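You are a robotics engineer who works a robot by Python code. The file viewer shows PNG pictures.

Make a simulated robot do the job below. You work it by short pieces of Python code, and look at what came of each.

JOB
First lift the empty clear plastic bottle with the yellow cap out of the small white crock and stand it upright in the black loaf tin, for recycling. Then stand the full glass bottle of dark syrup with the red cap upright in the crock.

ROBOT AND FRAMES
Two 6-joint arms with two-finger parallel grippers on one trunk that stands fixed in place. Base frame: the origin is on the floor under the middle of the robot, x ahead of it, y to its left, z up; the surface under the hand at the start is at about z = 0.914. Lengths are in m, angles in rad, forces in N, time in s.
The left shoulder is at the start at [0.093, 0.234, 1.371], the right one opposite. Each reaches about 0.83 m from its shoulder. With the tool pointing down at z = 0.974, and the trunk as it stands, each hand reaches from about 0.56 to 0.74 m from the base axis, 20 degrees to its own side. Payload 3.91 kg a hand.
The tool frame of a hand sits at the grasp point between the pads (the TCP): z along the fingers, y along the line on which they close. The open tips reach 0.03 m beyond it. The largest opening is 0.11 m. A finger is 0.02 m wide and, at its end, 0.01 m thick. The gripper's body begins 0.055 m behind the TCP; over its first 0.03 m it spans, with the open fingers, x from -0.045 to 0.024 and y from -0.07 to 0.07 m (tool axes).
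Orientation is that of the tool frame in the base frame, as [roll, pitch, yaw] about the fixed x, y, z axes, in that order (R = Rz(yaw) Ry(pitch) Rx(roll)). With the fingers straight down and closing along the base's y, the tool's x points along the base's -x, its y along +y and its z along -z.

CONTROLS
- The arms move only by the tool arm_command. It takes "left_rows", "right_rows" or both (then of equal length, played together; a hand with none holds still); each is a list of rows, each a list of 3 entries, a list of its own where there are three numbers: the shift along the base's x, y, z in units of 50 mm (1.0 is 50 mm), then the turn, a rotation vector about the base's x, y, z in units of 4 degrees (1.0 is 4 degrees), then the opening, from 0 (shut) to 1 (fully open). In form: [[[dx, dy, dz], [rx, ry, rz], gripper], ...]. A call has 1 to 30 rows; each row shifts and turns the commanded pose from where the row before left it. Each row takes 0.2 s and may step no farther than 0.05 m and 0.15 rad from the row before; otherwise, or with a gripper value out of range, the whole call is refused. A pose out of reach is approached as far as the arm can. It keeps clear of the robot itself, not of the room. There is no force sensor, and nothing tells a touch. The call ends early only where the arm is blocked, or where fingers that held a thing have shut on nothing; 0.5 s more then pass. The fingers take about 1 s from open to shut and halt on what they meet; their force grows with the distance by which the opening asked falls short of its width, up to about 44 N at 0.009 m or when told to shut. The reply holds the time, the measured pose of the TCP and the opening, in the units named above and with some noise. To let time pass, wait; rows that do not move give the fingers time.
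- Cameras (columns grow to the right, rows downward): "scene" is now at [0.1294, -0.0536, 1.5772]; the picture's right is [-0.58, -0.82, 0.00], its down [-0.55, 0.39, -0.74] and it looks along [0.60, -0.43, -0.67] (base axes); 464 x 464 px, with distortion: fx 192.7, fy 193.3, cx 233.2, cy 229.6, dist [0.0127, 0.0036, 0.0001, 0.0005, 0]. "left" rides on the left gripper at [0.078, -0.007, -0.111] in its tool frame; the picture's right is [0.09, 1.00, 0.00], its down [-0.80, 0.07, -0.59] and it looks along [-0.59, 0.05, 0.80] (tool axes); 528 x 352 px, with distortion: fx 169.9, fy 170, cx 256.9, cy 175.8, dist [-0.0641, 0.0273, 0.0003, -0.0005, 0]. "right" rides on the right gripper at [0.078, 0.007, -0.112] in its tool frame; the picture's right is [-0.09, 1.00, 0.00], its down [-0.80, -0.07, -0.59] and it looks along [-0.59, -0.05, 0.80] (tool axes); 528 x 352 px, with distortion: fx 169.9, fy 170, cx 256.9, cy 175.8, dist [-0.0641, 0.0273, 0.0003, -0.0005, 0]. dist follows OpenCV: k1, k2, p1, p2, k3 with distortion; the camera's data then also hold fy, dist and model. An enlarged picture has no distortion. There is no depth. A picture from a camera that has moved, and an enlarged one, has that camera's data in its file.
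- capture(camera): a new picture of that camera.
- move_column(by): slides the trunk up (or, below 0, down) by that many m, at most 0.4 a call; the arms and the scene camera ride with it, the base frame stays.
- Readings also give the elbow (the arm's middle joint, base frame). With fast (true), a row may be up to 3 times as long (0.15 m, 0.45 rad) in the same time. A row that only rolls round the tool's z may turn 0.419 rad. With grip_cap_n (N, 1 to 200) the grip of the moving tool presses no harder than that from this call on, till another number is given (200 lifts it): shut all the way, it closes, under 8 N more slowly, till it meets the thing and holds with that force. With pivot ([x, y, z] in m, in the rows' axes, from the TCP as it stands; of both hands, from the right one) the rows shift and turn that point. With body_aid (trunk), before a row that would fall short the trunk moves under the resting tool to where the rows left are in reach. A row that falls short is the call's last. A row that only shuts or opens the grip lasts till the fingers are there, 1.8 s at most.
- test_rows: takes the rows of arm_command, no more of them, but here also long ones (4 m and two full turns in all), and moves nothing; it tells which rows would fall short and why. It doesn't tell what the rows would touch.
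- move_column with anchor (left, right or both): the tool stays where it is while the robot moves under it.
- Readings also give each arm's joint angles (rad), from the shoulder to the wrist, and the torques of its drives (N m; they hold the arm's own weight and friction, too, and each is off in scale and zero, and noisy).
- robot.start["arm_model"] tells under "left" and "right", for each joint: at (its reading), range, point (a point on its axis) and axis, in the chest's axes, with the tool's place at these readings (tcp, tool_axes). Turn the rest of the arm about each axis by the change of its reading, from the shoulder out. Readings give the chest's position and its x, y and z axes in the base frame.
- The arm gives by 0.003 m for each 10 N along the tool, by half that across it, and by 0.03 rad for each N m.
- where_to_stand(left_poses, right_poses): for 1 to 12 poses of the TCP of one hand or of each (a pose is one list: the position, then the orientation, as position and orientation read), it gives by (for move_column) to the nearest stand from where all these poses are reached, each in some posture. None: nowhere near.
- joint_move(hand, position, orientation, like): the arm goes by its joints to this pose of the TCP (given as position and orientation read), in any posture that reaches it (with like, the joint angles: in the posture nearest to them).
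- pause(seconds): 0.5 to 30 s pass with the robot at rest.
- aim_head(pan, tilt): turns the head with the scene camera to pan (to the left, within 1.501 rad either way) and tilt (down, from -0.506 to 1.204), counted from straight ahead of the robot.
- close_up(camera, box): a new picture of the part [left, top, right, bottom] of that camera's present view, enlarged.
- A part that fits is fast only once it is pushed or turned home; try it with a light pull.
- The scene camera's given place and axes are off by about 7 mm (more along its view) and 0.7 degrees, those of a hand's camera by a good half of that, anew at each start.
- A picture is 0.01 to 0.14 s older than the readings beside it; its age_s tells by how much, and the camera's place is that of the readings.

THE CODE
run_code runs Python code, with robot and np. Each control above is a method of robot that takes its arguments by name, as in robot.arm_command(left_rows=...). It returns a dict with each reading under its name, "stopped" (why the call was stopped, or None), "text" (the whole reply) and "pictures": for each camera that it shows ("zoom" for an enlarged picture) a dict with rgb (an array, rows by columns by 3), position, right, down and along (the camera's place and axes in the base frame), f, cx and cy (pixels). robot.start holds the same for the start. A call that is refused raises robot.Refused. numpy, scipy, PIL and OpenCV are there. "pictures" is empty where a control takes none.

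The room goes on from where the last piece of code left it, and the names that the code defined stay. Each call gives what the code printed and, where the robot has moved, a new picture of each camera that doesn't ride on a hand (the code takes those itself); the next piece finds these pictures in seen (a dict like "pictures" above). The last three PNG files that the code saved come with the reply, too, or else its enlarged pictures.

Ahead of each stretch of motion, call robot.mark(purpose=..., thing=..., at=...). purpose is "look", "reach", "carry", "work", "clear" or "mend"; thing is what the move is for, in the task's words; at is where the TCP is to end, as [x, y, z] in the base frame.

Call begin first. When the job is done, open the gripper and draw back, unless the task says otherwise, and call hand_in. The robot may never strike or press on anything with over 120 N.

Request:
begin()

```text
The code runs in /workdir/runs/start0.
t: 0.0
left_position: [0.6407, 0.2342, 1.0695]
left_orientation: [3.141, -0.002, -3.141]
left_finger_gap: 0.1101
left_joint angles: [0.846, 0.197, 0.0, 1.183, 0.237, -2.007, 0.143]
left_joint torques: [18.55, 2.71, -0.01, 5.1, 0.33, 0.0, -0.23]
left_elbow: [0.3702, 0.2683, 1.1543]
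right_position: [0.3561, -0.4019, 1.3135]
right_orientation: [3.139, 0.0, -3.14]
right_finger_gap: 0.1099
right_joint angles: [0.068, 2.194, 0.0, 2.143, -0.997, 1.306, -2.653]
right_joint torques: [6.35, 10.22, 0.72, -2.74, -0.05, -0.02, 0.11]
right_elbow: [0.094, -0.5184, 1.5699]
trunk travel left (down, up): [-0.86, 0.08]
chest position: [0.0054, -0.0009, 1.3642]
chest axes: [[1.0, 0.0002, -0.0039], [-0.0002, 1.0, 0.0012], [0.0039, -0.0012, 1.0]]
head pan, tilt: [-0.614, 0.733]
at 0 s; pictures: scene
```

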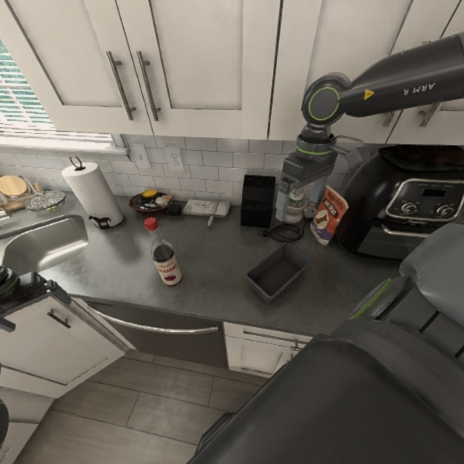

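```python
from PIL import Image
import json
print(robot.start.keys())
print(json.dumps(robot.start['arm_model'],default=lambda o:np.array(o).tolist()))
def save(p,name,s=1):
    im=Image.fromarray(np.array(p['rgb']).astype(np.uint8))
    if s!=1: im=im.resize((int(im.width*s),int(im.height*s)),Image.LANCZOS)
    im.save(name)
def info(p): return {k:(np.round(v,4).tolist() if not isinstance(v,str) else v) for k,v in p.items() if k!='rgb'}
P0={}
for c in ['scene','left','right']:
    r=robot.capture(camera=c); p=r['pictures'][c]; P0[c]=p; save(p,c+'0.png',2); print(c,info(p))
```

```text
dict_keys(['stopped', 'text', 't', 'left_position', 'left_orientation', 'left_finger_gap', 'left_joint angles', 'left_joint torques', 'left_elbow', 'right_position', 'right_orientation', 'right_finger_gap', 'right_joint angles', 'right_joint torques', 'right_elbow', 'trunk travel left (down, up)', 'chest position', 'chest axes', 'head pan, tilt', 'pictures', 'arm_model'])
{"left": {"at": [0.84596, 0.19652, 0.0, 1.18403, 0.23702, -2.00695, 0.14294], "range": [[-1.15192, 2.96706], [-0.40143, 2.56563], [0.0, 0.0], [0.03491, 2.51327], [-2.86234, 2.86234], [-2.00713, 2.00713], [-3.00197, 3.00197]], "point": [[0.0747, 0.1666, 0.0003], [0.0877, 0.2352, 0.0059], [0.1664, 0.2469, -0.0626], [0.3634, 0.2705, -0.2077], [0.4553, 0.262, -0.1855], [0.6317, 0.2366, -0.101], [0.632, 0.2365, -0.156]], "axis": [[0.0009, -0.9692, -0.2462], [0.6602, -0.1843, 0.7281], [0.0, 0.0, 0.0], [-0.0391, -0.9765, -0.2117], [-0.8943, 0.1288, -0.4285], [-0.1427, -0.9898, 0.0004], [-0.0066, 0.0014, 1.0]], "slides": [false, false, false, false, false, false, false], "tcp": [0.6329, 0.2363, -0.291], "tool_axes": [[-1.0, 0.0003, -0.0066], [0.0003, 1.0, -0.0014], [0.0066, -0.0014, -1.0]]}, "right": {"at": [0.06824, 2.1937, 0.0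, 2.14239, -0.99693, 1.30551, -2.65307], "range": [[-1.15192, 2.96706], [-0.40143, 2.56563], [0.0, 0.0], [0.03491, 2.51327], [-2.86234, 2.86234], [-2.00713, 2.00713], [-3.00197, 3.00197]], "point": [[0.0747, -0.1634, 0.0007], [0.0759, -0.2333, 0.0008], [0.0731, -0.3186, 0.0621], [0.0864, -0.5171, 0.2064], [0.1759, -0.4885, 0.1931], [0.3442, -0.3991, 0.1425], [0.3446, -0.3992, 0.0875]], "axis": [[-0.001, -0.9686, 0.2486], [-0.9974, -0.0169, -0.0698], [0.0, 0.0, 0.0], [-0.0666, 0.5839, 0.8091], [0.8535, 0.4534, -0.2569], [-0.4702, 0.8826, -0.0045], [0.0069, -0.0015, -1.0]], "slides": [false, false, false, false, false, false, false], "tcp": [0.3455, -0.3994, -0.0475], "tool_axes": [[-1.0, -0.001, -0.0069], [-0.001, 1.0, -0.0015], [0.0069, -0.0015, -1.0]]}}
scene {'position': [0.1294, -0.0536, 1.5772], 'right': [-0.5766, -0.817, 0.0012], 'down': [-0.5499, 0.387, -0.7402], 'along': [0.6042, -0.4275, -0.6724], 'f': 192.7, 'cx': 233.2, 'cy': 229.6, 'fy': 193.3, 'dist': [0.0127, 0.0036, 0.0001, 0.0005, 0.0], 'model': 'radial', 'age_s': 0.028}
left {'position': [0.5629, 0.2264, 1.18], 'right': [-0.0868, 0.9962, 0.0029], 'down': [0.8016, 0.0681, 0.594], 'along': [0.5916, 0.0539, -0.8045], 'f': 169.9, 'cx': 256.9, 'cy': 175.8, 'fy': 170.0, 'dist': [-0.0641, 0.0273, 0.0003, -0.0005, 0.0], 'model': 'radial', 'age_s': 0.054}
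right {'position': [0.279, -0.3957, 1.4256], 'right': [0.0862, 0.9963, 0.0018], 'down': [0.8021, -0.0705, 0.5931], 'along': [0.591, -0.0497, -0.8051], 'f': 169.9, 'cx': 256.9, 'cy': 175.8, 'fy': 170.0, 'dist': [-0.0641, 0.0273, 0.0003, -0.0005, 0.0], 'model': 'radial', 'age_s': 0.029}
at 0 s; pictures: scene0.png, left0.png, right0.png
```

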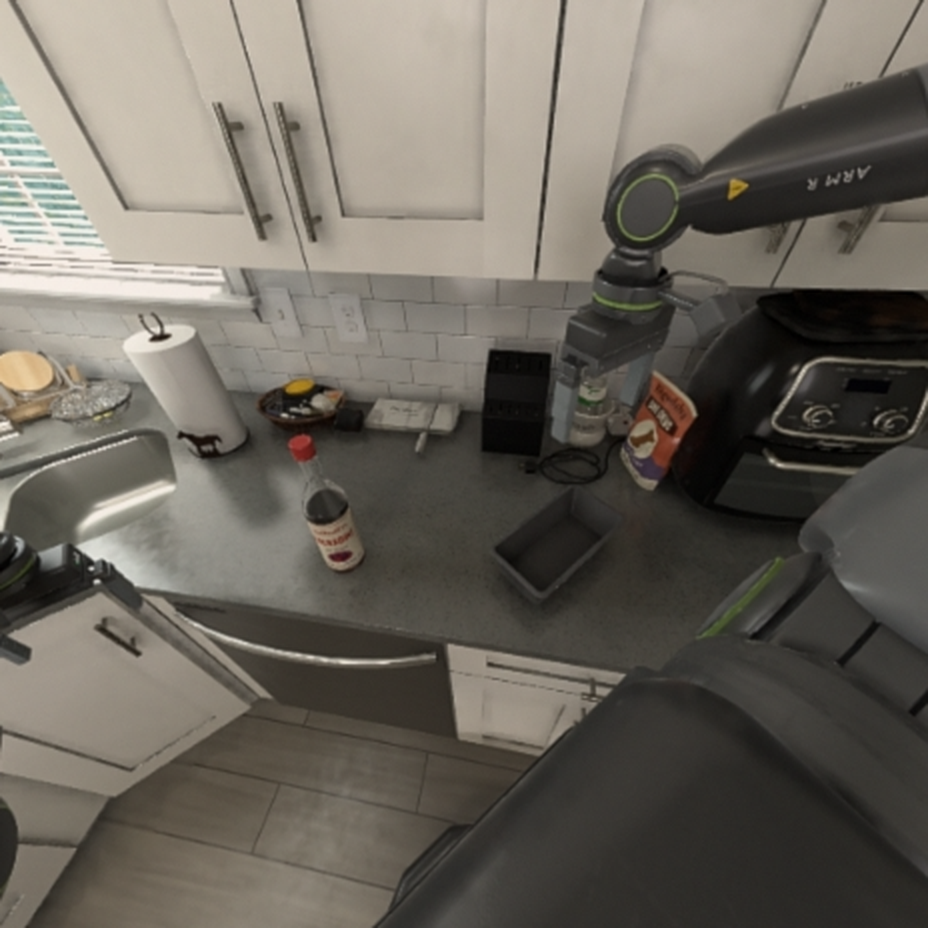

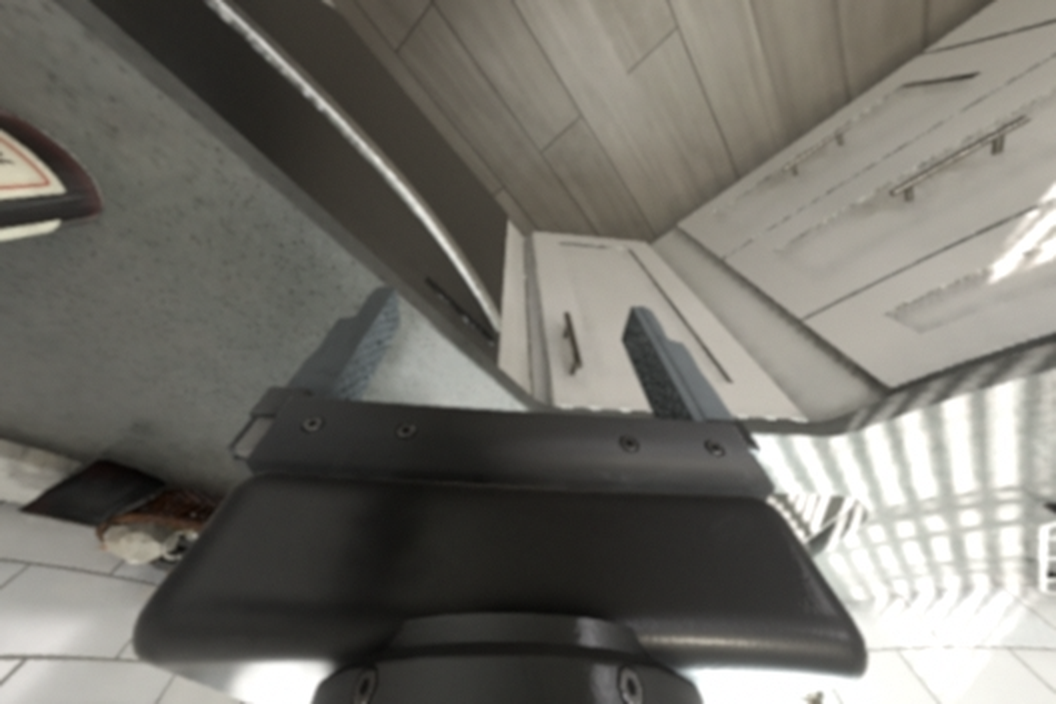

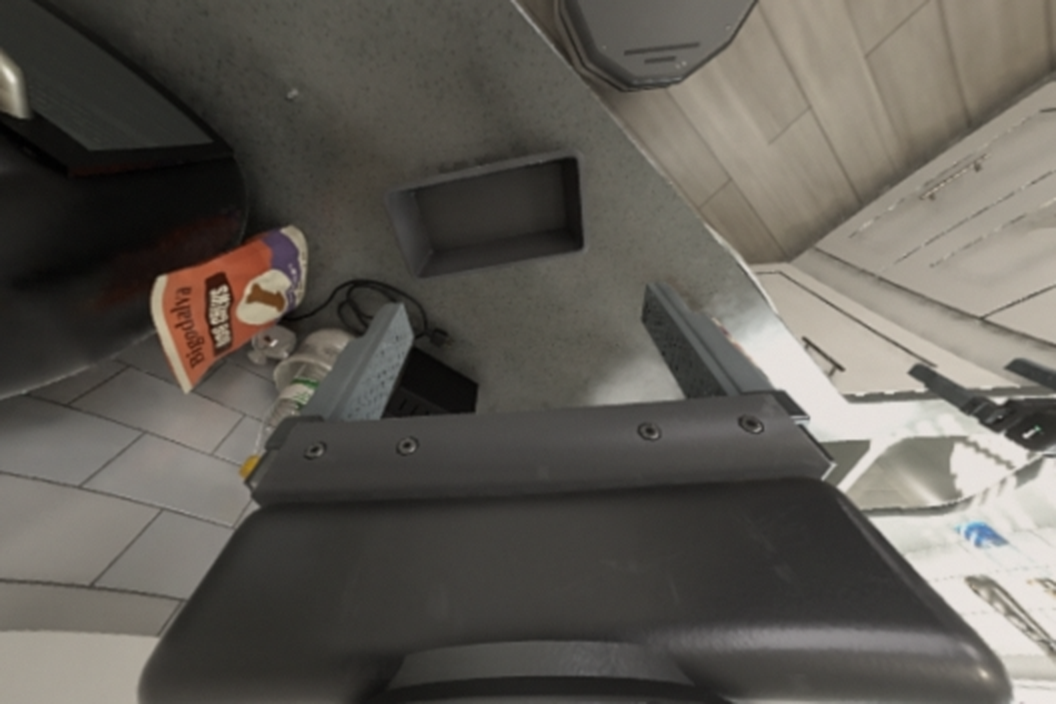

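```python
Z={}
def zoom(c,box,name):
    r=robot.close_up(camera=c,box=box); p=r['pictures']['zoom']; Z[name]=p; save(p,name+'.png'); print(name,np.array(p['rgb']).shape,info(p)); return p
zoom('scene',[235,150,355,270],'s_crock')
zoom('right',[100,140,220,260],'r_crock')
zoom('scene',[120,205,210,295],'s_syr')
```

```text
s_crock (464, 464, 3) {'position': [0.1294, -0.0536, 1.5772], 'right': [-0.5766, -0.817, 0.0012], 'down': [-0.5499, 0.387, -0.7402], 'along': [0.6042, -0.4275, -0.6724], 'f': 748.5, 'cx': -6.5, 'cy': 307.5, 'age_s': 0.028}
r_crock (354, 528, 3) {'position': [0.279, -0.3957, 1.4256], 'right': [0.0862, 0.9963, 0.0018], 'down': [0.8021, -0.0705, 0.5931], 'along': [0.591, -0.0497, -0.8051], 'f': 483.8, 'cx': 548.3, 'cy': 105.7, 'age_s': 0.029}
s_syr (464, 464, 3) {'position': [0.1294, -0.0536, 1.5772], 'right': [-0.5766, -0.817, 0.0012], 'down': [-0.5499, 0.387, -0.7402], 'along': [0.6042, -0.4275, -0.6724], 'f': 997.4, 'cx': 583.6, 'cy': 126.9, 'age_s': 0.028}
at 0 s; pictures: s_crock.png, r_crock.png, s_syr.png
```

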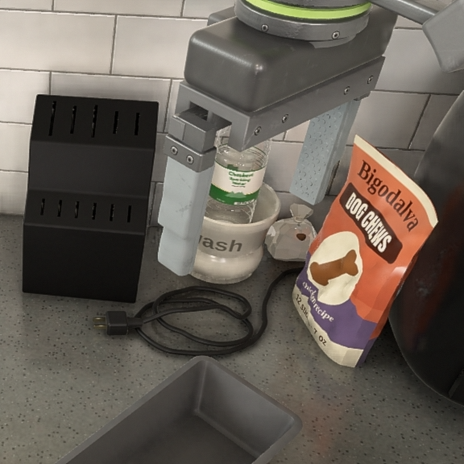

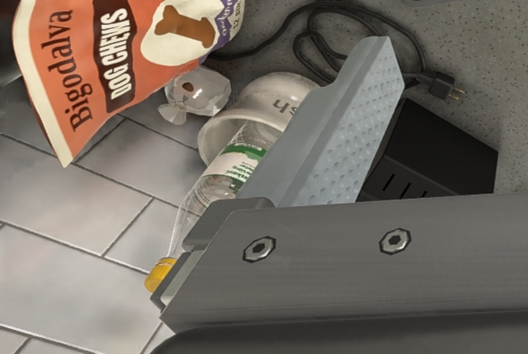

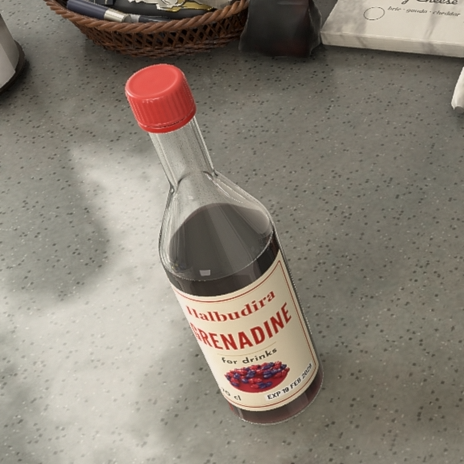

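```python
import cv2
from scipy.spatial.transform import Rotation as Rot
np.set_printoptions(precision=4,suppress=True)
def ray(p,u,v):
    if 'dist' in p and p['dist'] is not None:
        K=np.array([[p['f'],0,p['cx']],[0,p.get('fy',p['f']),p['cy']],[0,0,1]])
        x,y=cv2.undistortPointsIter(np.array([[[u,v]]],float),K,np.array(p['dist'],float),None,None,(3,100,1e-9))[0,0]
    else: x=(u-p['cx'])/p['f']; y=(v-p['cy'])/p['f']
    d=np.array(p['right'])*x+np.array(p['down'])*y+np.array(p['along'])
    return np.array(p['position'],float),d/np.linalg.norm(d)
def onz(p,u,v,z=0.914):
    o,d=ray(p,u,v); return o+d*(z-o[2])/d[2]
def proj(p,X):
    X=np.atleast_2d(np.array(X,float))-np.array(p['position'])
    c=np.stack([X@np.array(p['right']),X@np.array(p['down']),X@np.array(p['along'])],1)
    K=np.array([[p['f'],0,p['cx']],[0,p.get('fy',p['f']),p['cy']],[0,0,1]])
    d=np.array(p['dist'],float) if p.get('dist') is not None else np.zeros(5)
    return cv2.projectPoints(c,np.zeros(3),np.zeros(3),K,d)[0][:,0]
def tri(*obs):
    A=np.zeros((3,3));b=np.zeros(3);rs=[]
    for p,u,v in obs:
        o,d=ray(p,u,v);M=np.eye(3)-np.outer(d,d);A+=M;b+=M@o;rs.append((o,M))
    X=np.linalg.solve(A,b);return X,[round(float(np.linalg.norm(M@(X-o))),4) for o,M in rs]
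zoom('scene',[235,230,325,320],'s_tin')
zoom('right',[180,60,310,150],'r_tin')
zoom('scene',[268,170,328,230],'s_crock2')
print('plug',tri((Z['s_crock'],96,321),(Z['r_crock'],463,95)))
S=P0['scene'];Rr=P0['right']
print('crock base front',onz(Z['s_crock'],222,284))
print('syrup base front',onz(Z['s_syr'],282,422))
for u,v in [(160,595),(300,615),(447,643),(620,673)]: print('edge',onz(S,u/2,v/2))
for u,v in [(515,0),(600,105),(700,218)]: print('edgeR',onz(Rr,u/2,v/2))
for u,v in [(0,214),(155,227)]: print('wall',onz(Z['s_crock'],u,v))
```

```text
s_tin (464, 464, 3) {'position': [0.1294, -0.0536, 1.5772], 'right': [-0.5766, -0.817, 0.0012], 'down': [-0.5499, 0.387, -0.7402], 'along': [0.6042, -0.4275, -0.6724], 'f': 996.5, 'cx': -9.2, 'cy': -1.5, 'age_s': 0.028}
r_tin (354, 528, 3) {'position': [0.279, -0.3957, 1.4256], 'right': [0.0862, 0.9963, 0.0018], 'down': [0.8021, -0.0705, 0.5931], 'along': [0.591, -0.0497, -0.8051], 'f': 642.0, 'cx': 310.3, 'cy': 451.8, 'age_s': 0.029}
s_crock2 (464, 464, 3) {'position': [0.1294, -0.0536, 1.5772], 'right': [-0.5766, -0.817, 0.0012], 'down': [-0.5499, 0.387, -0.7402], 'along': [0.6042, -0.4275, -0.6724], 'f': 1498.0, 'cx': -270.3, 'cy': 460.8, 'age_s': 0.028}
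plug (array([ 0.5799, -0.5172,  0.9809]), [0.0019, 0.0019])
crock base front [ 0.5847 -0.758   0.914 ]
syrup base front [ 0.5874 -0.1026  0.914 ]
edge [0.7472 0.1958 0.914 ]
edge [0.5613 0.0005 0.914 ]
edge [ 0.3709 -0.1852  0.914 ]
edge [ 0.175  -0.3846  0.914 ]
edgeR [ 0.1828 -0.3849  0.914 ]
edgeR [ 0.2846 -0.2875  0.914 ]
edgeR [ 0.434  -0.1314  0.914 ]
wall [ 0.8932 -0.6059  0.914 ]
wall [ 0.7326 -0.776   0.914 ]
at 0 s; pictures: s_tin.png, r_tin.png, s_crock2.png
```

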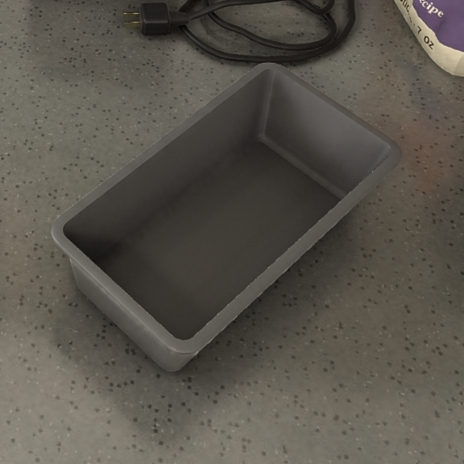

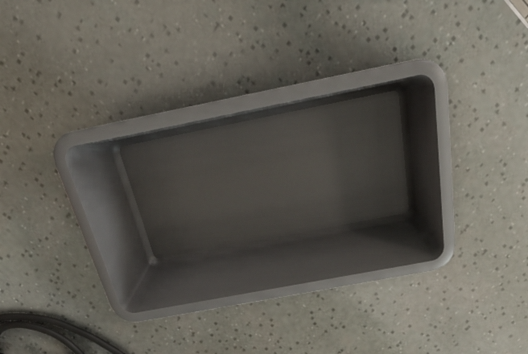

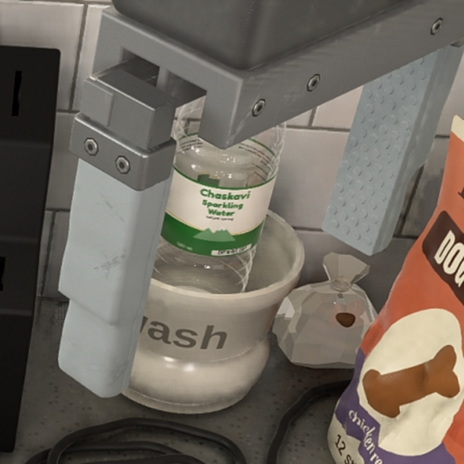

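```python
st,rt=Z['s_tin'],Z['r_tin']
for a,b in [((401,153),(58,143)),((183,352),(441,64)),((52,232),(450,261)),((268,63),(124,318)),((261,136),(153,262))]:
    print(tri((st,*a),(rt,*b)), onz(st,*a,0.975),onz(rt,*b,0.975))
print('floor corner',onz(st,261,136,.917),onz(rt,153,262,.917))
for b in [(116,148),(402,90),(412,217),(153,262)]: print(onz(rt,*b,.917))
save(Z['s_crock2'],'a.png',2); save(Z['s_syr'],'b.png',2)
p=zoom('right',[105,155,185,250],'r_crock2'); save(p,'r_crock2.png',2)
```

```text
(array([ 0.3359, -0.5499,  1.0197]), [0.0074, 0.0074]) [ 0.345  -0.5924  0.975 ] [ 0.3498 -0.5639  0.975 ]
(array([ 0.3181, -0.3268,  1.004 ]), [0.0061, 0.0061]) [ 0.3213 -0.3421  0.975 ] [ 0.3271 -0.3199  0.975 ]
(array([ 0.4336, -0.3161,  1.0032]), [0.0051, 0.0051]) [ 0.4426 -0.3291  0.975 ] [ 0.4496 -0.3093  0.975 ]
(array([ 0.4461, -0.5355,  1.0264]), [0.004, 0.004]) [ 0.4708 -0.5803  0.975 ] [ 0.4724 -0.5529  0.975 ]
(array([ 0.4302, -0.5255,  0.9632]), [0.0056, 0.0056]) [ 0.4187 -0.5169  0.975 ] [ 0.4319 -0.5211  0.975 ]
floor corner [ 0.4466 -0.5615  0.917 ] [ 0.4515 -0.5372  0.917 ]
[ 0.3658 -0.5445  0.917 ]
[ 0.3465 -0.3366  0.917 ]
[ 0.434 -0.329  0.917]
[ 0.4515 -0.5372  0.917 ]
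r_crock2 (354, 528, 3) {'position': [0.279, -0.3957, 1.4256], 'right': [0.0862, 0.9963, 0.0018], 'down': [0.8021, -0.0705, 0.5931], 'along': [0.591, -0.0497, -0.8051], 'f': 611.5, 'cx': 678.2, 'cy': 77.6, 'age_s': 0.029}
at 0 s; pictures: a.png, b.png, r_crock2.png
```

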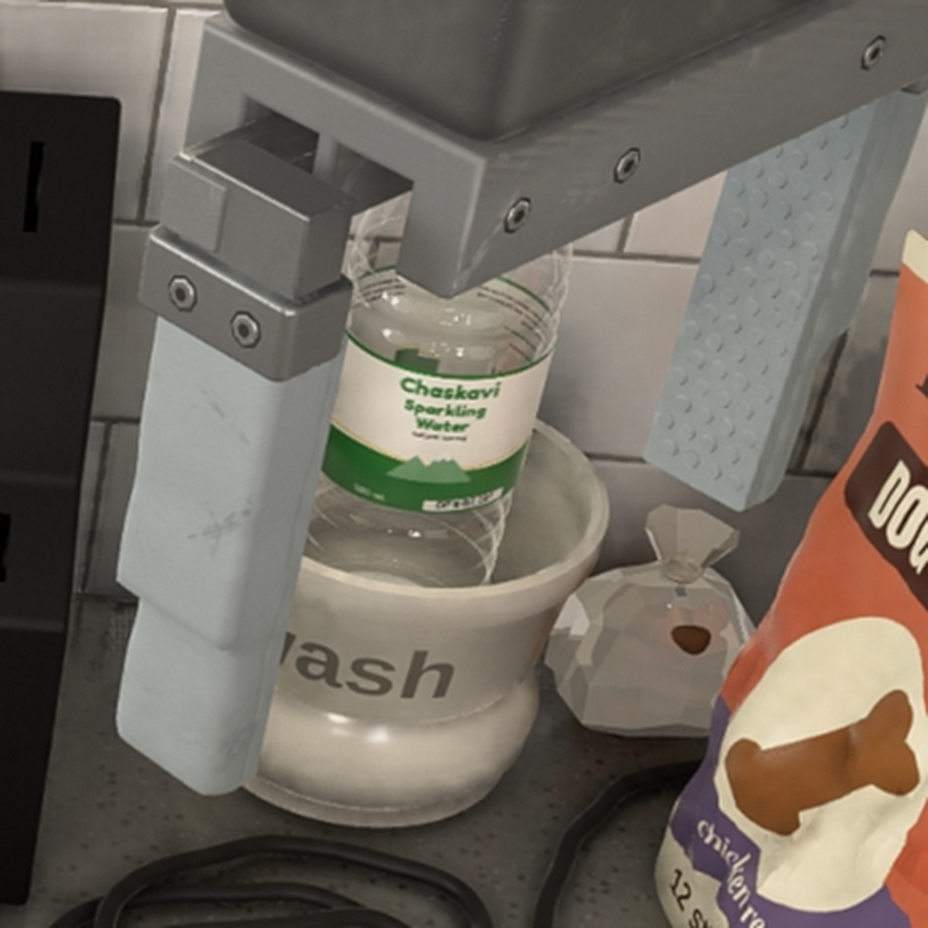

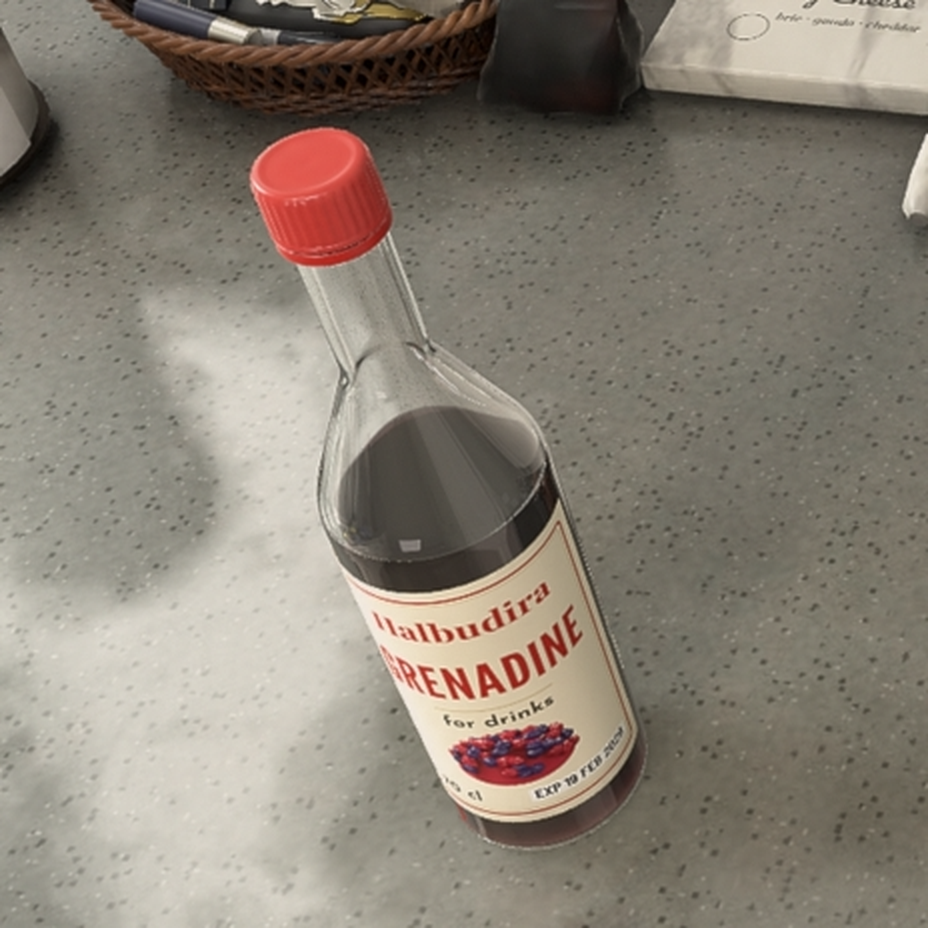

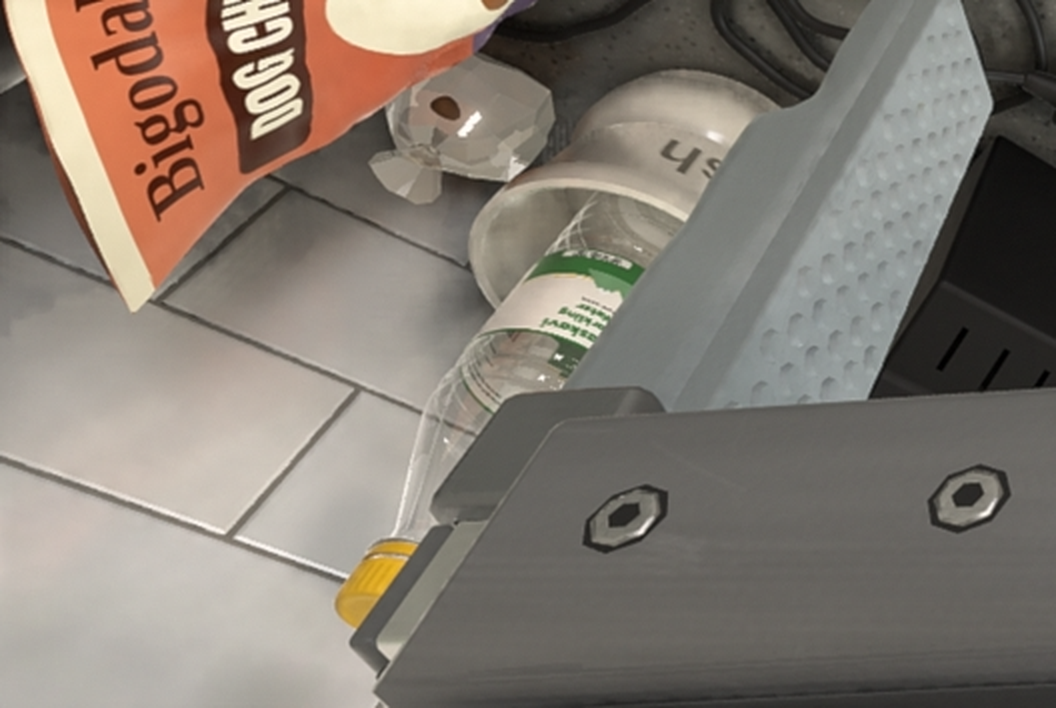

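```python
def pose(r,h='right'):
    return np.array(r[h+'_position']),Rot.from_euler('xyz',r[h+'_orientation']).as_matrix()
rs=[robot.capture(camera='scene') for i in range(6)]
print(rs[0].keys())
print(rs[0]['text'])
p0,R0=pose(robot.start)
from PIL import ImageDraw
def overlay(p,pts,name,s=2,lines=[]):
    im=Image.fromarray(np.array(p['rgb']).astype(np.uint8)); im=im.resize((im.width*s,im.height*s),Image.LANCZOS); d=ImageDraw.Draw(im)
    if len(pts):
      for u,v in (proj(p,pts)+.5)*s-.5: d.ellipse([u-2,v-2,u+2,v+2],outline='red')
    for L in lines:
        d.line([tuple(x) for x in (proj(p,L)+.5)*s-.5],fill='cyan',width=1)
    im.save(name)
tips=np.array([[x,y,.03] for x in(-.01,.01) for y in(-.065,-.055,.055,.065)])
T=tips@R0.T+p0
a=zoom('right',[170,135,230,195],'r_f1'); b=zoom('right',[305,130,365,190],'r_f2')
overlay(a,T,'a.png');overlay(b,T,'b.png');overlay(Z['s_crock2'],T,'c.png')
```

```text
dict_keys(['stopped', 'text', 'taken', 'pictures'])
taken
r_f1 (354, 528, 3) {'position': [0.279, -0.3957, 1.4256], 'right': [0.0862, 0.9963, 0.0018], 'down': [0.8021, -0.0705, 0.5931], 'along': [0.591, -0.0497, -0.8051], 'f': 986.5, 'cx': 598.9, 'cy': 241.0, 'age_s': 0.029}
r_f2 (354, 528, 3) {'position': [0.279, -0.3957, 1.4256], 'right': [0.0862, 0.9963, 0.0018], 'down': [0.8021, -0.0705, 0.5931], 'along': [0.591, -0.0497, -0.8051], 'f': 977.4, 'cx': -194.6, 'cy': 270.6, 'age_s': 0.029}
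at 0 s; pictures: a.png, b.png, c.png
```

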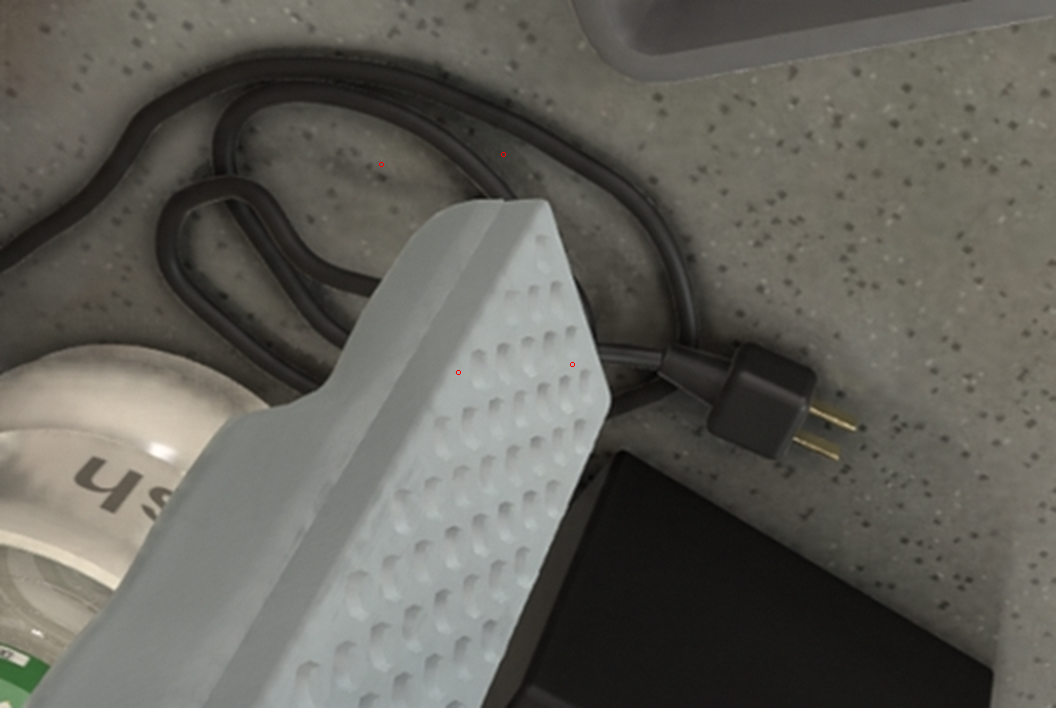

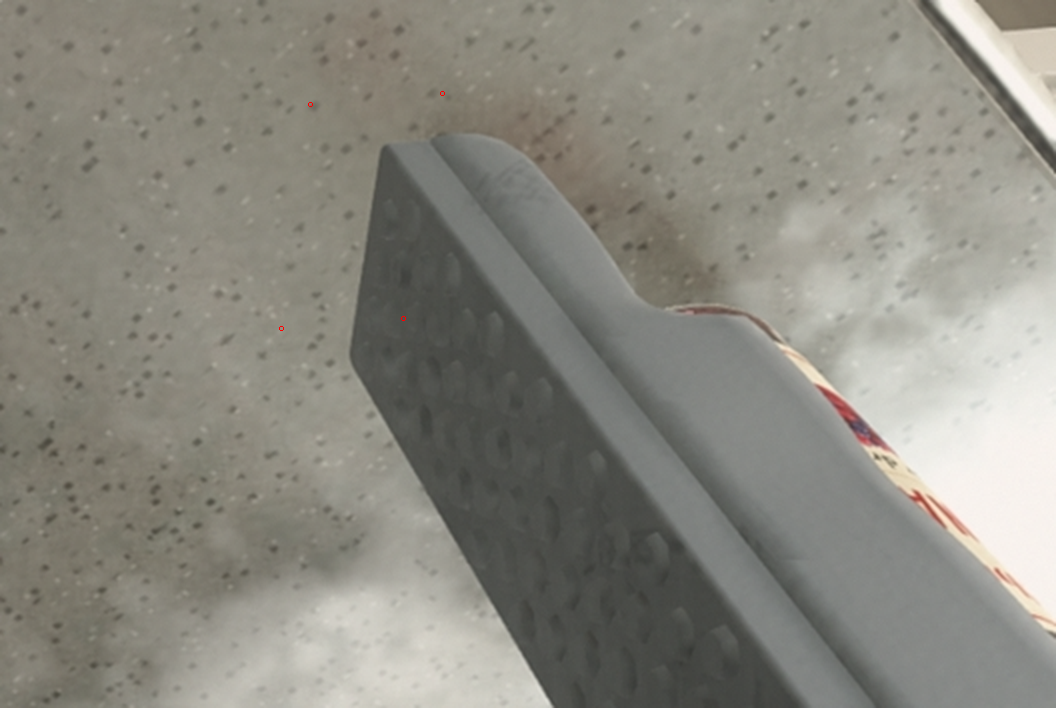

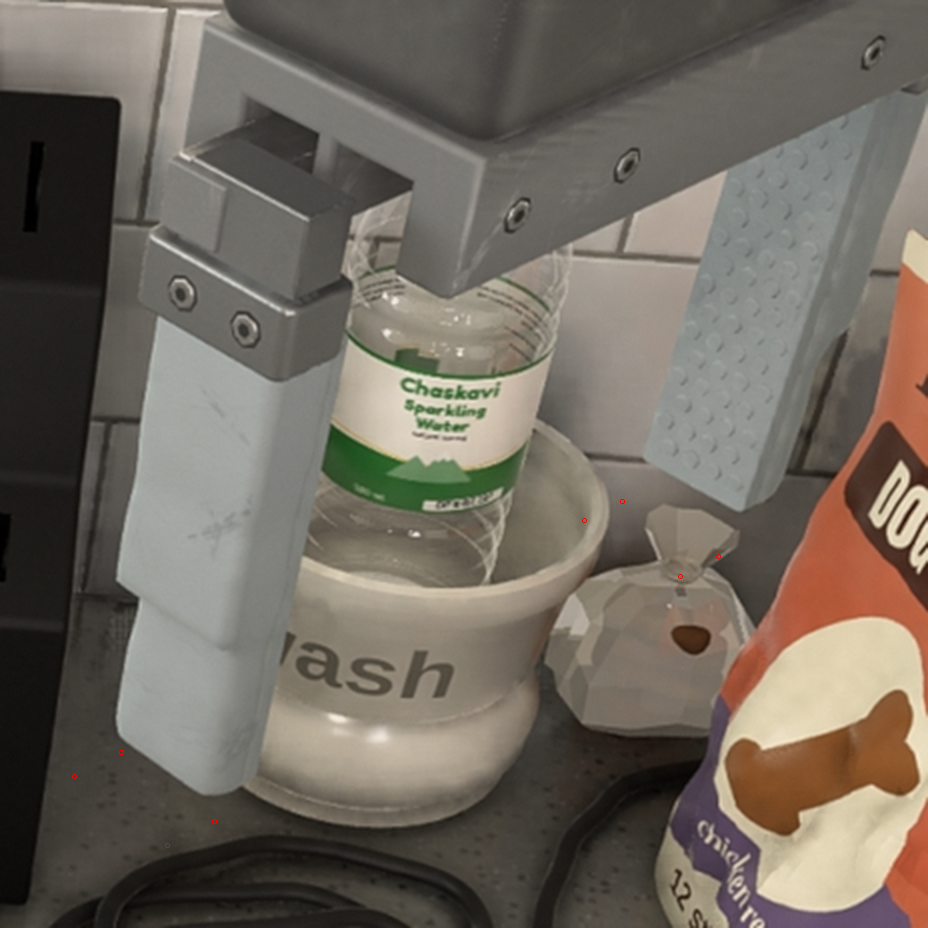

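```python
def tiles(c,boxes):
    return [robot.close_up(camera=c,box=[int(x) for x in b])['pictures']['zoom'] for b in boxes]
TS0=tiles('scene',[[u,v,u+80,v+80] for u in range(60,341,70) for v in (130,200,270)])
TR0=tiles('right',[[u,v,u+105,v+70] for u in range(60,341,90) for v in (0,60,120,180)])
TL0=tiles('left',[[u,v,u+150,v+100] for u in (0,110) for v in (0,75,150)])
def proj_fast(p,X):
    X=X-np.array(p['position']); z=X@np.array(p['along'])
    return np.stack([X@np.array(p['right'])/z*p['f']+p['cx'],X@np.array(p['down'])/z*p['f']+p['cy']],-1),z
res=0.001; X0,Y0=0.1,-0.95
gx,gy=np.meshgrid(np.arange(X0,1.1,res),np.arange(Y0,0.3,res),indexing='ij')
def ortho(TT,z=0.914):
    G=np.stack([gx,gy,np.full_like(gx,z)],-1); out=np.zeros(gx.shape+(3,),np.uint8); best=np.zeros(gx.shape)
    for p in TT:
        uv,zz=proj_fast(p,G); im=np.array(p['rgb']).astype(np.uint8);h,w=im.shape[:2]
        m=np.minimum(np.minimum(uv[...,0],w-1-uv[...,0]),np.minimum(uv[...,1],h-1-uv[...,1]))*(zz>0)
        o=cv2.remap(im,uv[...,0].astype(np.float32),uv[...,1].astype(np.float32),cv2.INTER_LINEAR)
        k=m>best; out[k]=o[k]; best[k]=m[k]
    return out
OS,OR,OL=ortho(TS0),ortho(TR0),ortho(TL0)
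for o,n in[(OS,'a'),(OR,'b'),(OL,'c')]: Image.fromarray(o[::-1,::-1]).save(n+'.png')
```

```text
at 0 s; pictures: a.png, b.png, c.png
```

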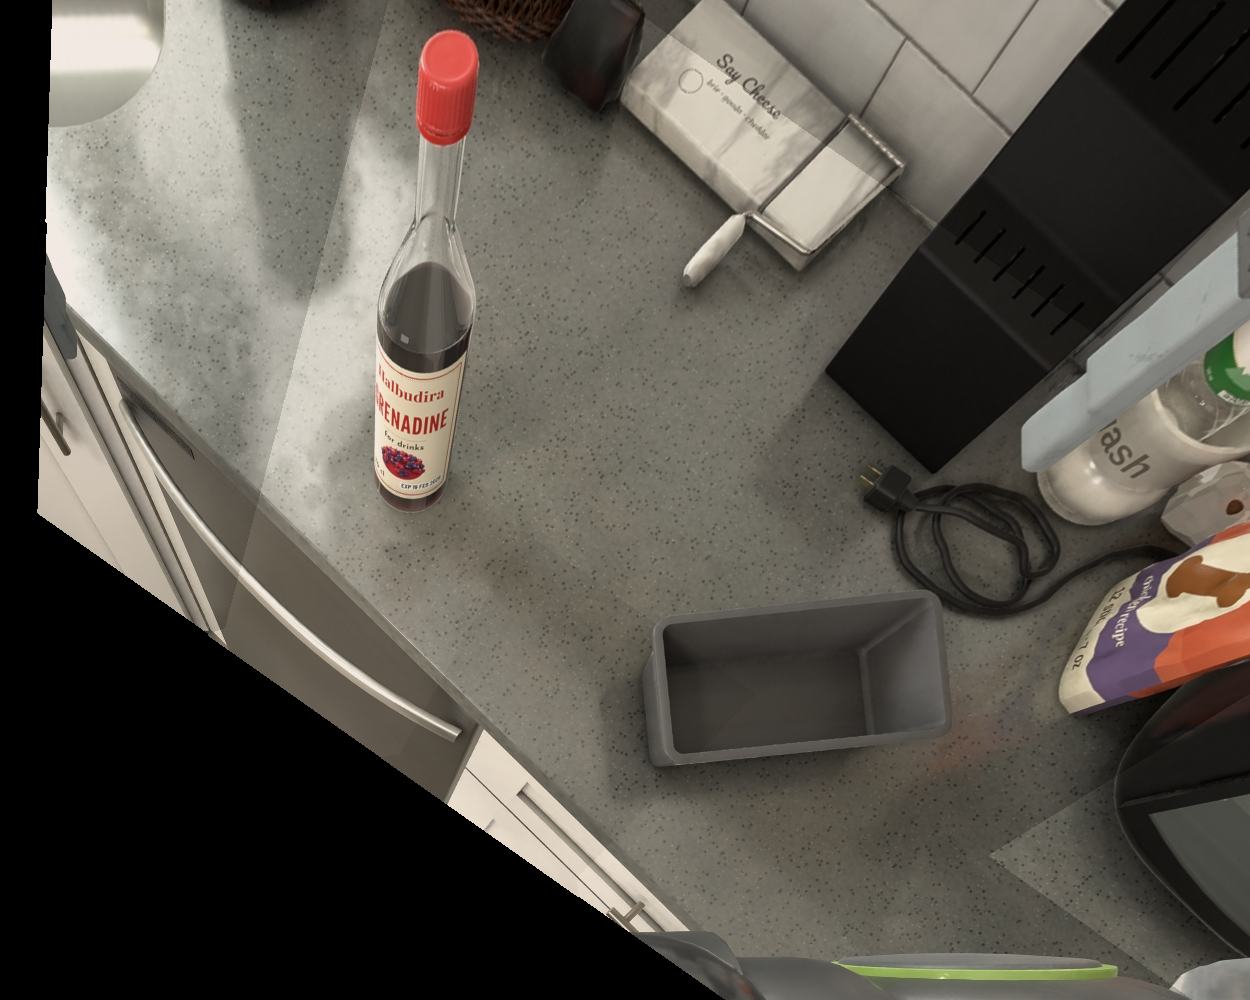

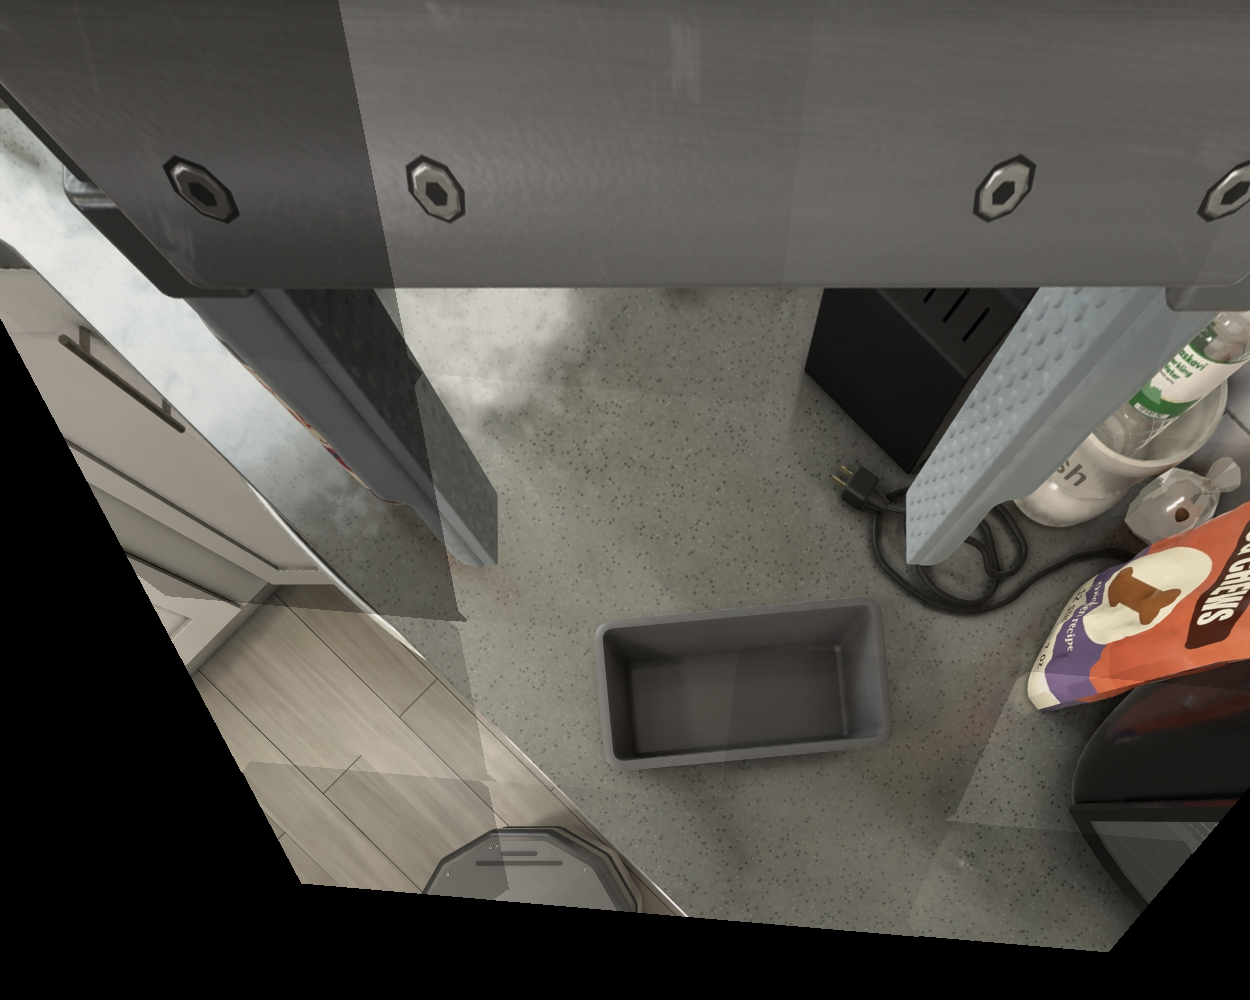

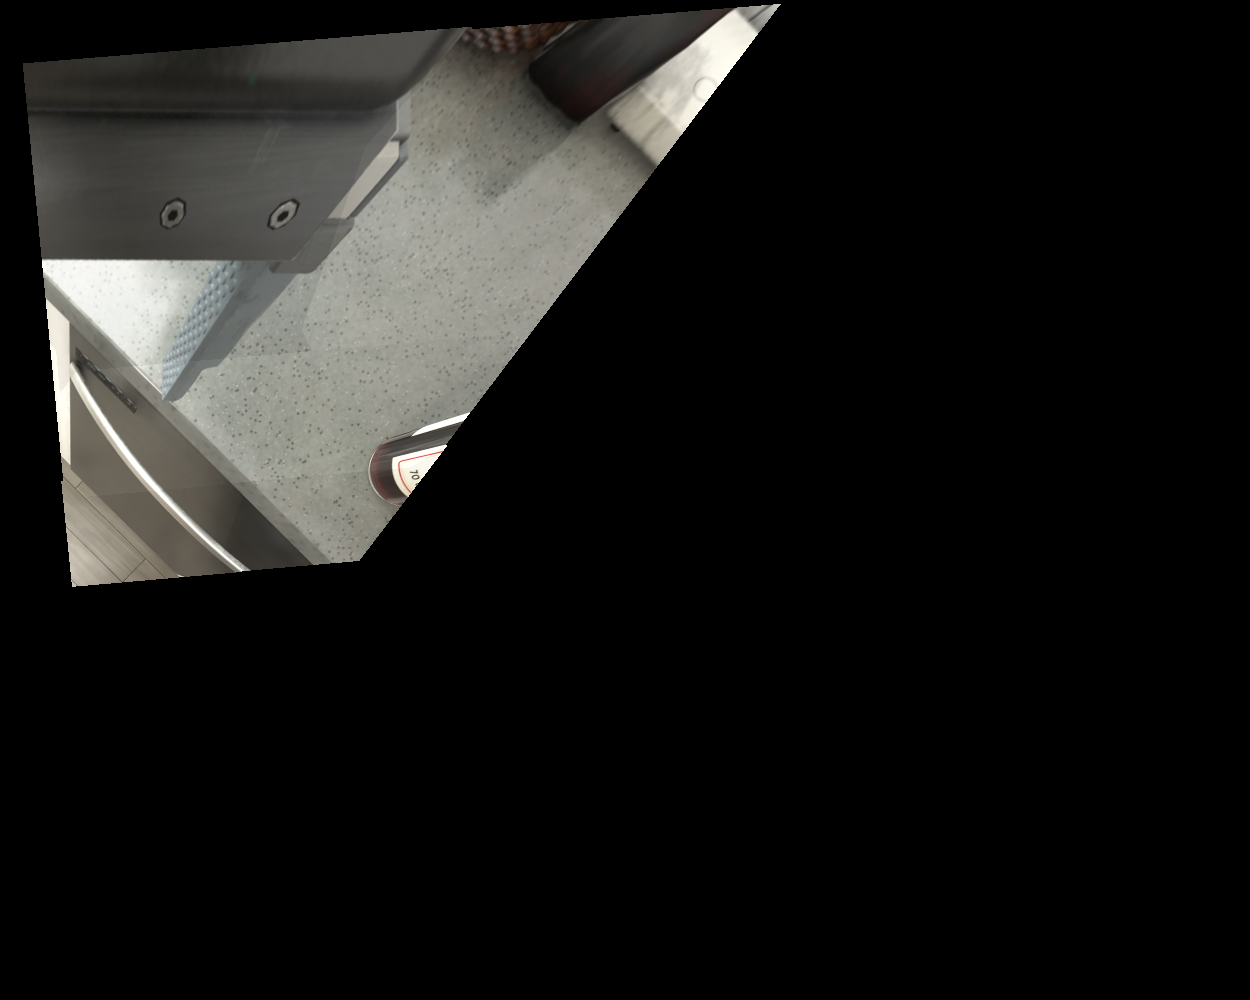

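```python
from scipy.optimize import least_squares
def hp(o):
    g=cv2.cvtColor(o,cv2.COLOR_RGB2GRAY).astype(np.float32)
    h=(cv2.GaussianBlur(g,(0,0),1.0)-cv2.GaussianBlur(g,(0,0),3.5))/(cv2.GaussianBlur(g,(0,0),5)+10)
    return h,g
def match(A,B,w=22,s=45,step=30,th=0.55):
    (a,ga),(b,gb)=hp(A),hp(B);out=[]
    for i in range(w+s,a.shape[0]-w-s,step):
        for j in range(w+s,a.shape[1]-w-s,step):
            t=a[i-w:i+w+1,j-w:j+w+1]; g=ga[i-w:i+w+1,j-w:j+w+1]
            if g.min()<25 or t.std()<0.008 or g.std()/g.mean()>0.13: continue
            x,y=X0+i*res,Y0+j*res
            if not 0.43<0.712*x-0.702*y<1.0: continue
            m=cv2.matchTemplate(b[i-w-s:i+w+s+1,j-w-s:j+w+s+1],t,cv2.TM_CCOEFF_NORMED)
            k=np.unravel_index(m.argmax(),m.shape)
            if m[k]<th or min(k)==0 or max(k)==2*s: continue
            di=.5*(m[k[0]-1,k[1]]-m[k[0]+1,k[1]])/(m[k[0]-1,k[1]]+m[k[0]+1,k[1]]-2*m[k]); dj=.5*(m[k[0],k[1]-1]-m[k[0],k[1]+1])/(m[k[0],k[1]-1]+m[k[0],k[1]+1]-2*m[k])
            out.append([x,y,x+(k[0]+di-s)*res,y+(k[1]+dj-s)*res,m[k]])
    return np.array(out)
MSR,MSL=match(OS,OR),match(OS,OL); print(len(MSR),len(MSL))
def Cm(p): return np.stack([p['right'],p['down'],p['along']],1).astype(float)
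def corr(p,c):
    C=Cm(p); q=dict(p); C2=C@Rot.from_rotvec(c[3:6]).as_matrix()
    q['position']=np.array(p['position'])+C@c[:3]; q['right'],q['down'],q['along']=C2.T; return q
def reground(p,c,xy,z):
    d=np.c_[xy,np.full(len(xy),0.914)]-np.array(p['position']); d=d@Cm(p); q=corr(p,c); d=d@Cm(q).T
    return q['position']+d*((z-q['position'][2])/d[:,2])[:,None]
def h2(u,v): return np.array([(u+.5)/2-.5,(v+.5)/2-.5])
tipobs=[('r_f1',1,(1,-.055),(546,198)),('r_f1',1,(-1,-.055),(612,402)),('r_f2',1,(1,.055),(383,144)),('r_f2',1,(-1,.055),(349,360)),
        ('s_crock2',0,(-1,-.055),(642,459)),('s_crock2',0,(1,-.055),(742,513))]
pairs=[(TS0[0],0,TR0[0],1,MSR),(TS0[0],0,TL0[0],2,MSL)]
def resid(x,full=False):
    cs=x[:18].reshape(3,6); z=x[18]; tz=x[19]; r=[]
    for pa,ia,pb,ib,M in pairs:
        r.append((reground(pa,cs[ia],M[:,:2],z)-reground(pb,cs[ib],M[:,2:4],z))[:,:2].ravel()/0.001)
    rt=[]
    for n,i,(sx,y),uv in tipobs:
        X=R0@np.array([sx*.01,y,tz])+p0
        rt.append((proj(corr(Z[n],cs[i]),X)[0]-h2(*uv))/3)
    r.append(np.concatenate(rt))
    r.append(np.r_[cs[0]/([.005,.005,.008]+[.008]*3),cs[1]/([.003,.003,.004]+[.005]*3),cs[2]/([.003,.003,.004]+[.005]*3),(z-.914)/.003,(tz-.03)/.002])
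    return r if full else np.concatenate(r)
x0=np.r_[np.zeros(18),.914,.03]
sol=least_squares(resid,x0,loss='soft_l1',x_scale=0.01); X=sol.x
print(X[:18].reshape(3,6),X[18:]); print([np.median(np.abs(a)) for a in resid(X,True)]); print(resid(X,True)[2:])
CS=X[:18].reshape(3,6)
```

```text
207 78
[[ 0.1866 -0.095   0.3387 -0.3036 -0.3025  0.0018]
 [ 0.008  -0.0042  0.0041 -0.0019 -0.0696 -0.0038]
 [-0.586  -0.1271 -0.3939  0.      0.      0.    ]] [1.4196 0.0304]
[np.float64(0.012796586992436243), np.float64(0.013890039147562705), np.float64(1.0028823492559362), np.float64(8.299707597163163)]
[array([ -0.9373,  -0.0166,   0.5337,   0.4167,  -0.9712,  -1.587 ,
         0.3637,   1.0373, -21.0999,  -1.2252,   1.0345,  31.3584]), array([  37.3162,  -18.9915,   42.3434,  -37.951 ,  -37.8127,    0.2235,
          2.6797,   -1.4001,    1.0292,   -0.3841,  -13.9197,   -0.7601,
       -195.3284,  -42.3565,  -98.4734,    0.0011,    0.0002,    0.0008,
        168.5218,    0.1951])]
at 0 s; pictures: none, as the robot has not moved
```

```python
def rob(r): return np.sign(r)*np.sqrt(2*np.log1p(r*r/2))
def res2(x):
    r=resid(x,True); return np.concatenate([rob(a) for a in r[:len(pairs)]]+r[len(pairs):])
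sol=least_squares(lambda x:np.concatenate([a*.2 for a in resid(x,True)[:2]]+resid(x,True)[2:]),x0,x_scale=.01)
sol=least_squares(res2,sol.x,x_scale=0.01); X=sol.x
print(X[:18].reshape(3,6),X[18:]); print([np.median(np.abs(a)) for a in resid(X,True)]); print(resid(X,True)[2:])
CS=X[:18].reshape(3,6); ZC=X[18]
print(np.sqrt(np.diag(np.linalg.inv(sol.jac.T@sol.jac))))
```

```text
[[ 0.0019  0.0009  0.0172 -0.0066 -0.0099  0.016 ]
 [-0.0039 -0.0024  0.0018  0.0018 -0.0031  0.0011]
 [-0.0004 -0.0027 -0.0055 -0.0045 -0.0069 -0.0022]] [0.9145 0.0288]
[np.float64(0.07862872698050083), np.float64(6.270250622040785), np.float64(0.4035956456883364), np.float64(0.7160281046193444)]
[array([ 0.2542, -0.8624,  0.5033,  0.2651, -0.3466, -0.7415, -0.427 ,
        0.8021,  0.0131, -0.6964,  0.3802, -0.3528]), array([ 0.3756,  0.171 ,  2.1481, -0.83  , -1.2416,  1.9973, -1.2913,
       -0.8025,  0.4432,  0.3613, -0.6296,  0.2131, -0.1273, -0.8883,
       -1.3688, -0.8952, -1.3758, -0.4432,  0.1729, -0.5915])]
[0.0014 0.0012 0.0019 0.0012 0.0022 0.0017 0.0004 0.0009 0.0013 0.0017
 0.0019 0.002  0.0023 0.0018 0.0019 0.0019 0.0022 0.0021 0.0019 0.0014]
at 0 s; pictures: none, as the robot has not moved
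```

```python
print(np.c_[MSL[:,:2],(MSL[:,2:4]-MSL[:,:2])*1000,MSL[:,4],resid(X,True)[1].reshape(-1,2)].round(2)[::2])
```

```text
[[  0.5   -0.13  21.02  26.02   1.   -10.36 -14.25]
 [  0.53  -0.1   29.1  -32.98   0.94 -19.    45.14]
 [  0.56  -0.13 -20.06  11.01   1.    29.56   1.07]
 [  0.56  -0.07 -25.96 -43.     0.87  36.47  53.78]
 [  0.59  -0.16 -40.78  35.13   1.    49.24 -22.32]
 [  0.62  -0.22  15.01  31.01   0.92  -9.57 -14.29]
 [  0.62  -0.04   8.8    9.07   0.75  -0.27  -0.13]
 [  0.65  -0.22  22.02   3.04   1.   -17.89  14.83]
 [  0.65  -0.04   7.78   9.19   0.78  -0.1   -0.14]
 [  0.68  -0.25  -3.    29.03   1.     5.99 -10.36]
 [  0.68  -0.19 -33.03  -8.05   0.74  37.84  24.2 ]
 [  0.68  -0.01   7.45   8.12   0.77  -0.07  -0.01]
 [  0.71  -0.22 -10.72 -17.98   0.89  13.25  36.59]
 [  0.71  -0.04   6.13   9.11   0.66  -0.21   0.17]
 [  0.71   0.05   7.92   5.97   0.77  -0.13   0.4 ]
 [  0.74  -0.25 -36.01   9.05   1.    37.38  10.31]
 [  0.77  -0.31   2.03  17.01   1.    -4.37   6.55]
 [  0.77  -0.25 -20.96 -25.95   0.85  20.59  46.96]
 [  0.8   -0.31  29.99 -26.97   1.   -34.8   52.91]
 [  0.8   -0.25 -35.04 -38.04   1.    33.75  59.57]
 [  0.8    0.14   7.83   3.99   0.61  -0.11   0.46]
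 [  0.83  -0.34  41.03 -27.99   1.   -48.55  56.55]
 [  0.83  -0.28 -37.97 -28.05   0.86  34.71  51.32]
 [  0.83  -0.22  -2.29  18.28   0.78  -0.28  -0.06]
 [  0.86  -0.34  16.04 -31.97   0.92 -24.24  60.61]
 [  0.86  -0.25  -4.72  20.42   0.78   0.09  -0.31]
 [  0.86  -0.19  -2.84  16.69   0.79  -0.15   0.05]
 [  0.89  -0.34 -18.99 -27.99   0.96  10.52  56.22]
 [  0.89  -0.25  -6.03  20.59   0.75   0.1   -0.31]
 [  0.89  -0.19  -4.81  17.29   0.72   0.63  -0.41]
 [  0.92  -0.28  -8.3   22.69   0.74   0.13  -0.41]
 [  0.92  -0.22  -5.96  18.41   0.69  -0.4    0.33]
 [  0.92   0.23 -11.14  12.8    0.69  19.34  -9.77]
 [  0.95  -0.43 -10.03   9.     1.    -4.61  25.19]
 [  0.95  -0.25  -8.91  20.69   0.61   0.32  -0.06]
 [  0.95  -0.19  -6.57  16.83   0.73  -0.12   0.4 ]
 [  0.98  -0.43 -17.    -8.     1.     0.8   43.21]
 [  0.98  -0.22  -8.91  18.87   0.77  -0.06   0.18]
 [  0.98   0.23 -30.11  16.7    0.76  37.54 -13.71]]
at 0 s; pictures: none, as the robot has not moved
```

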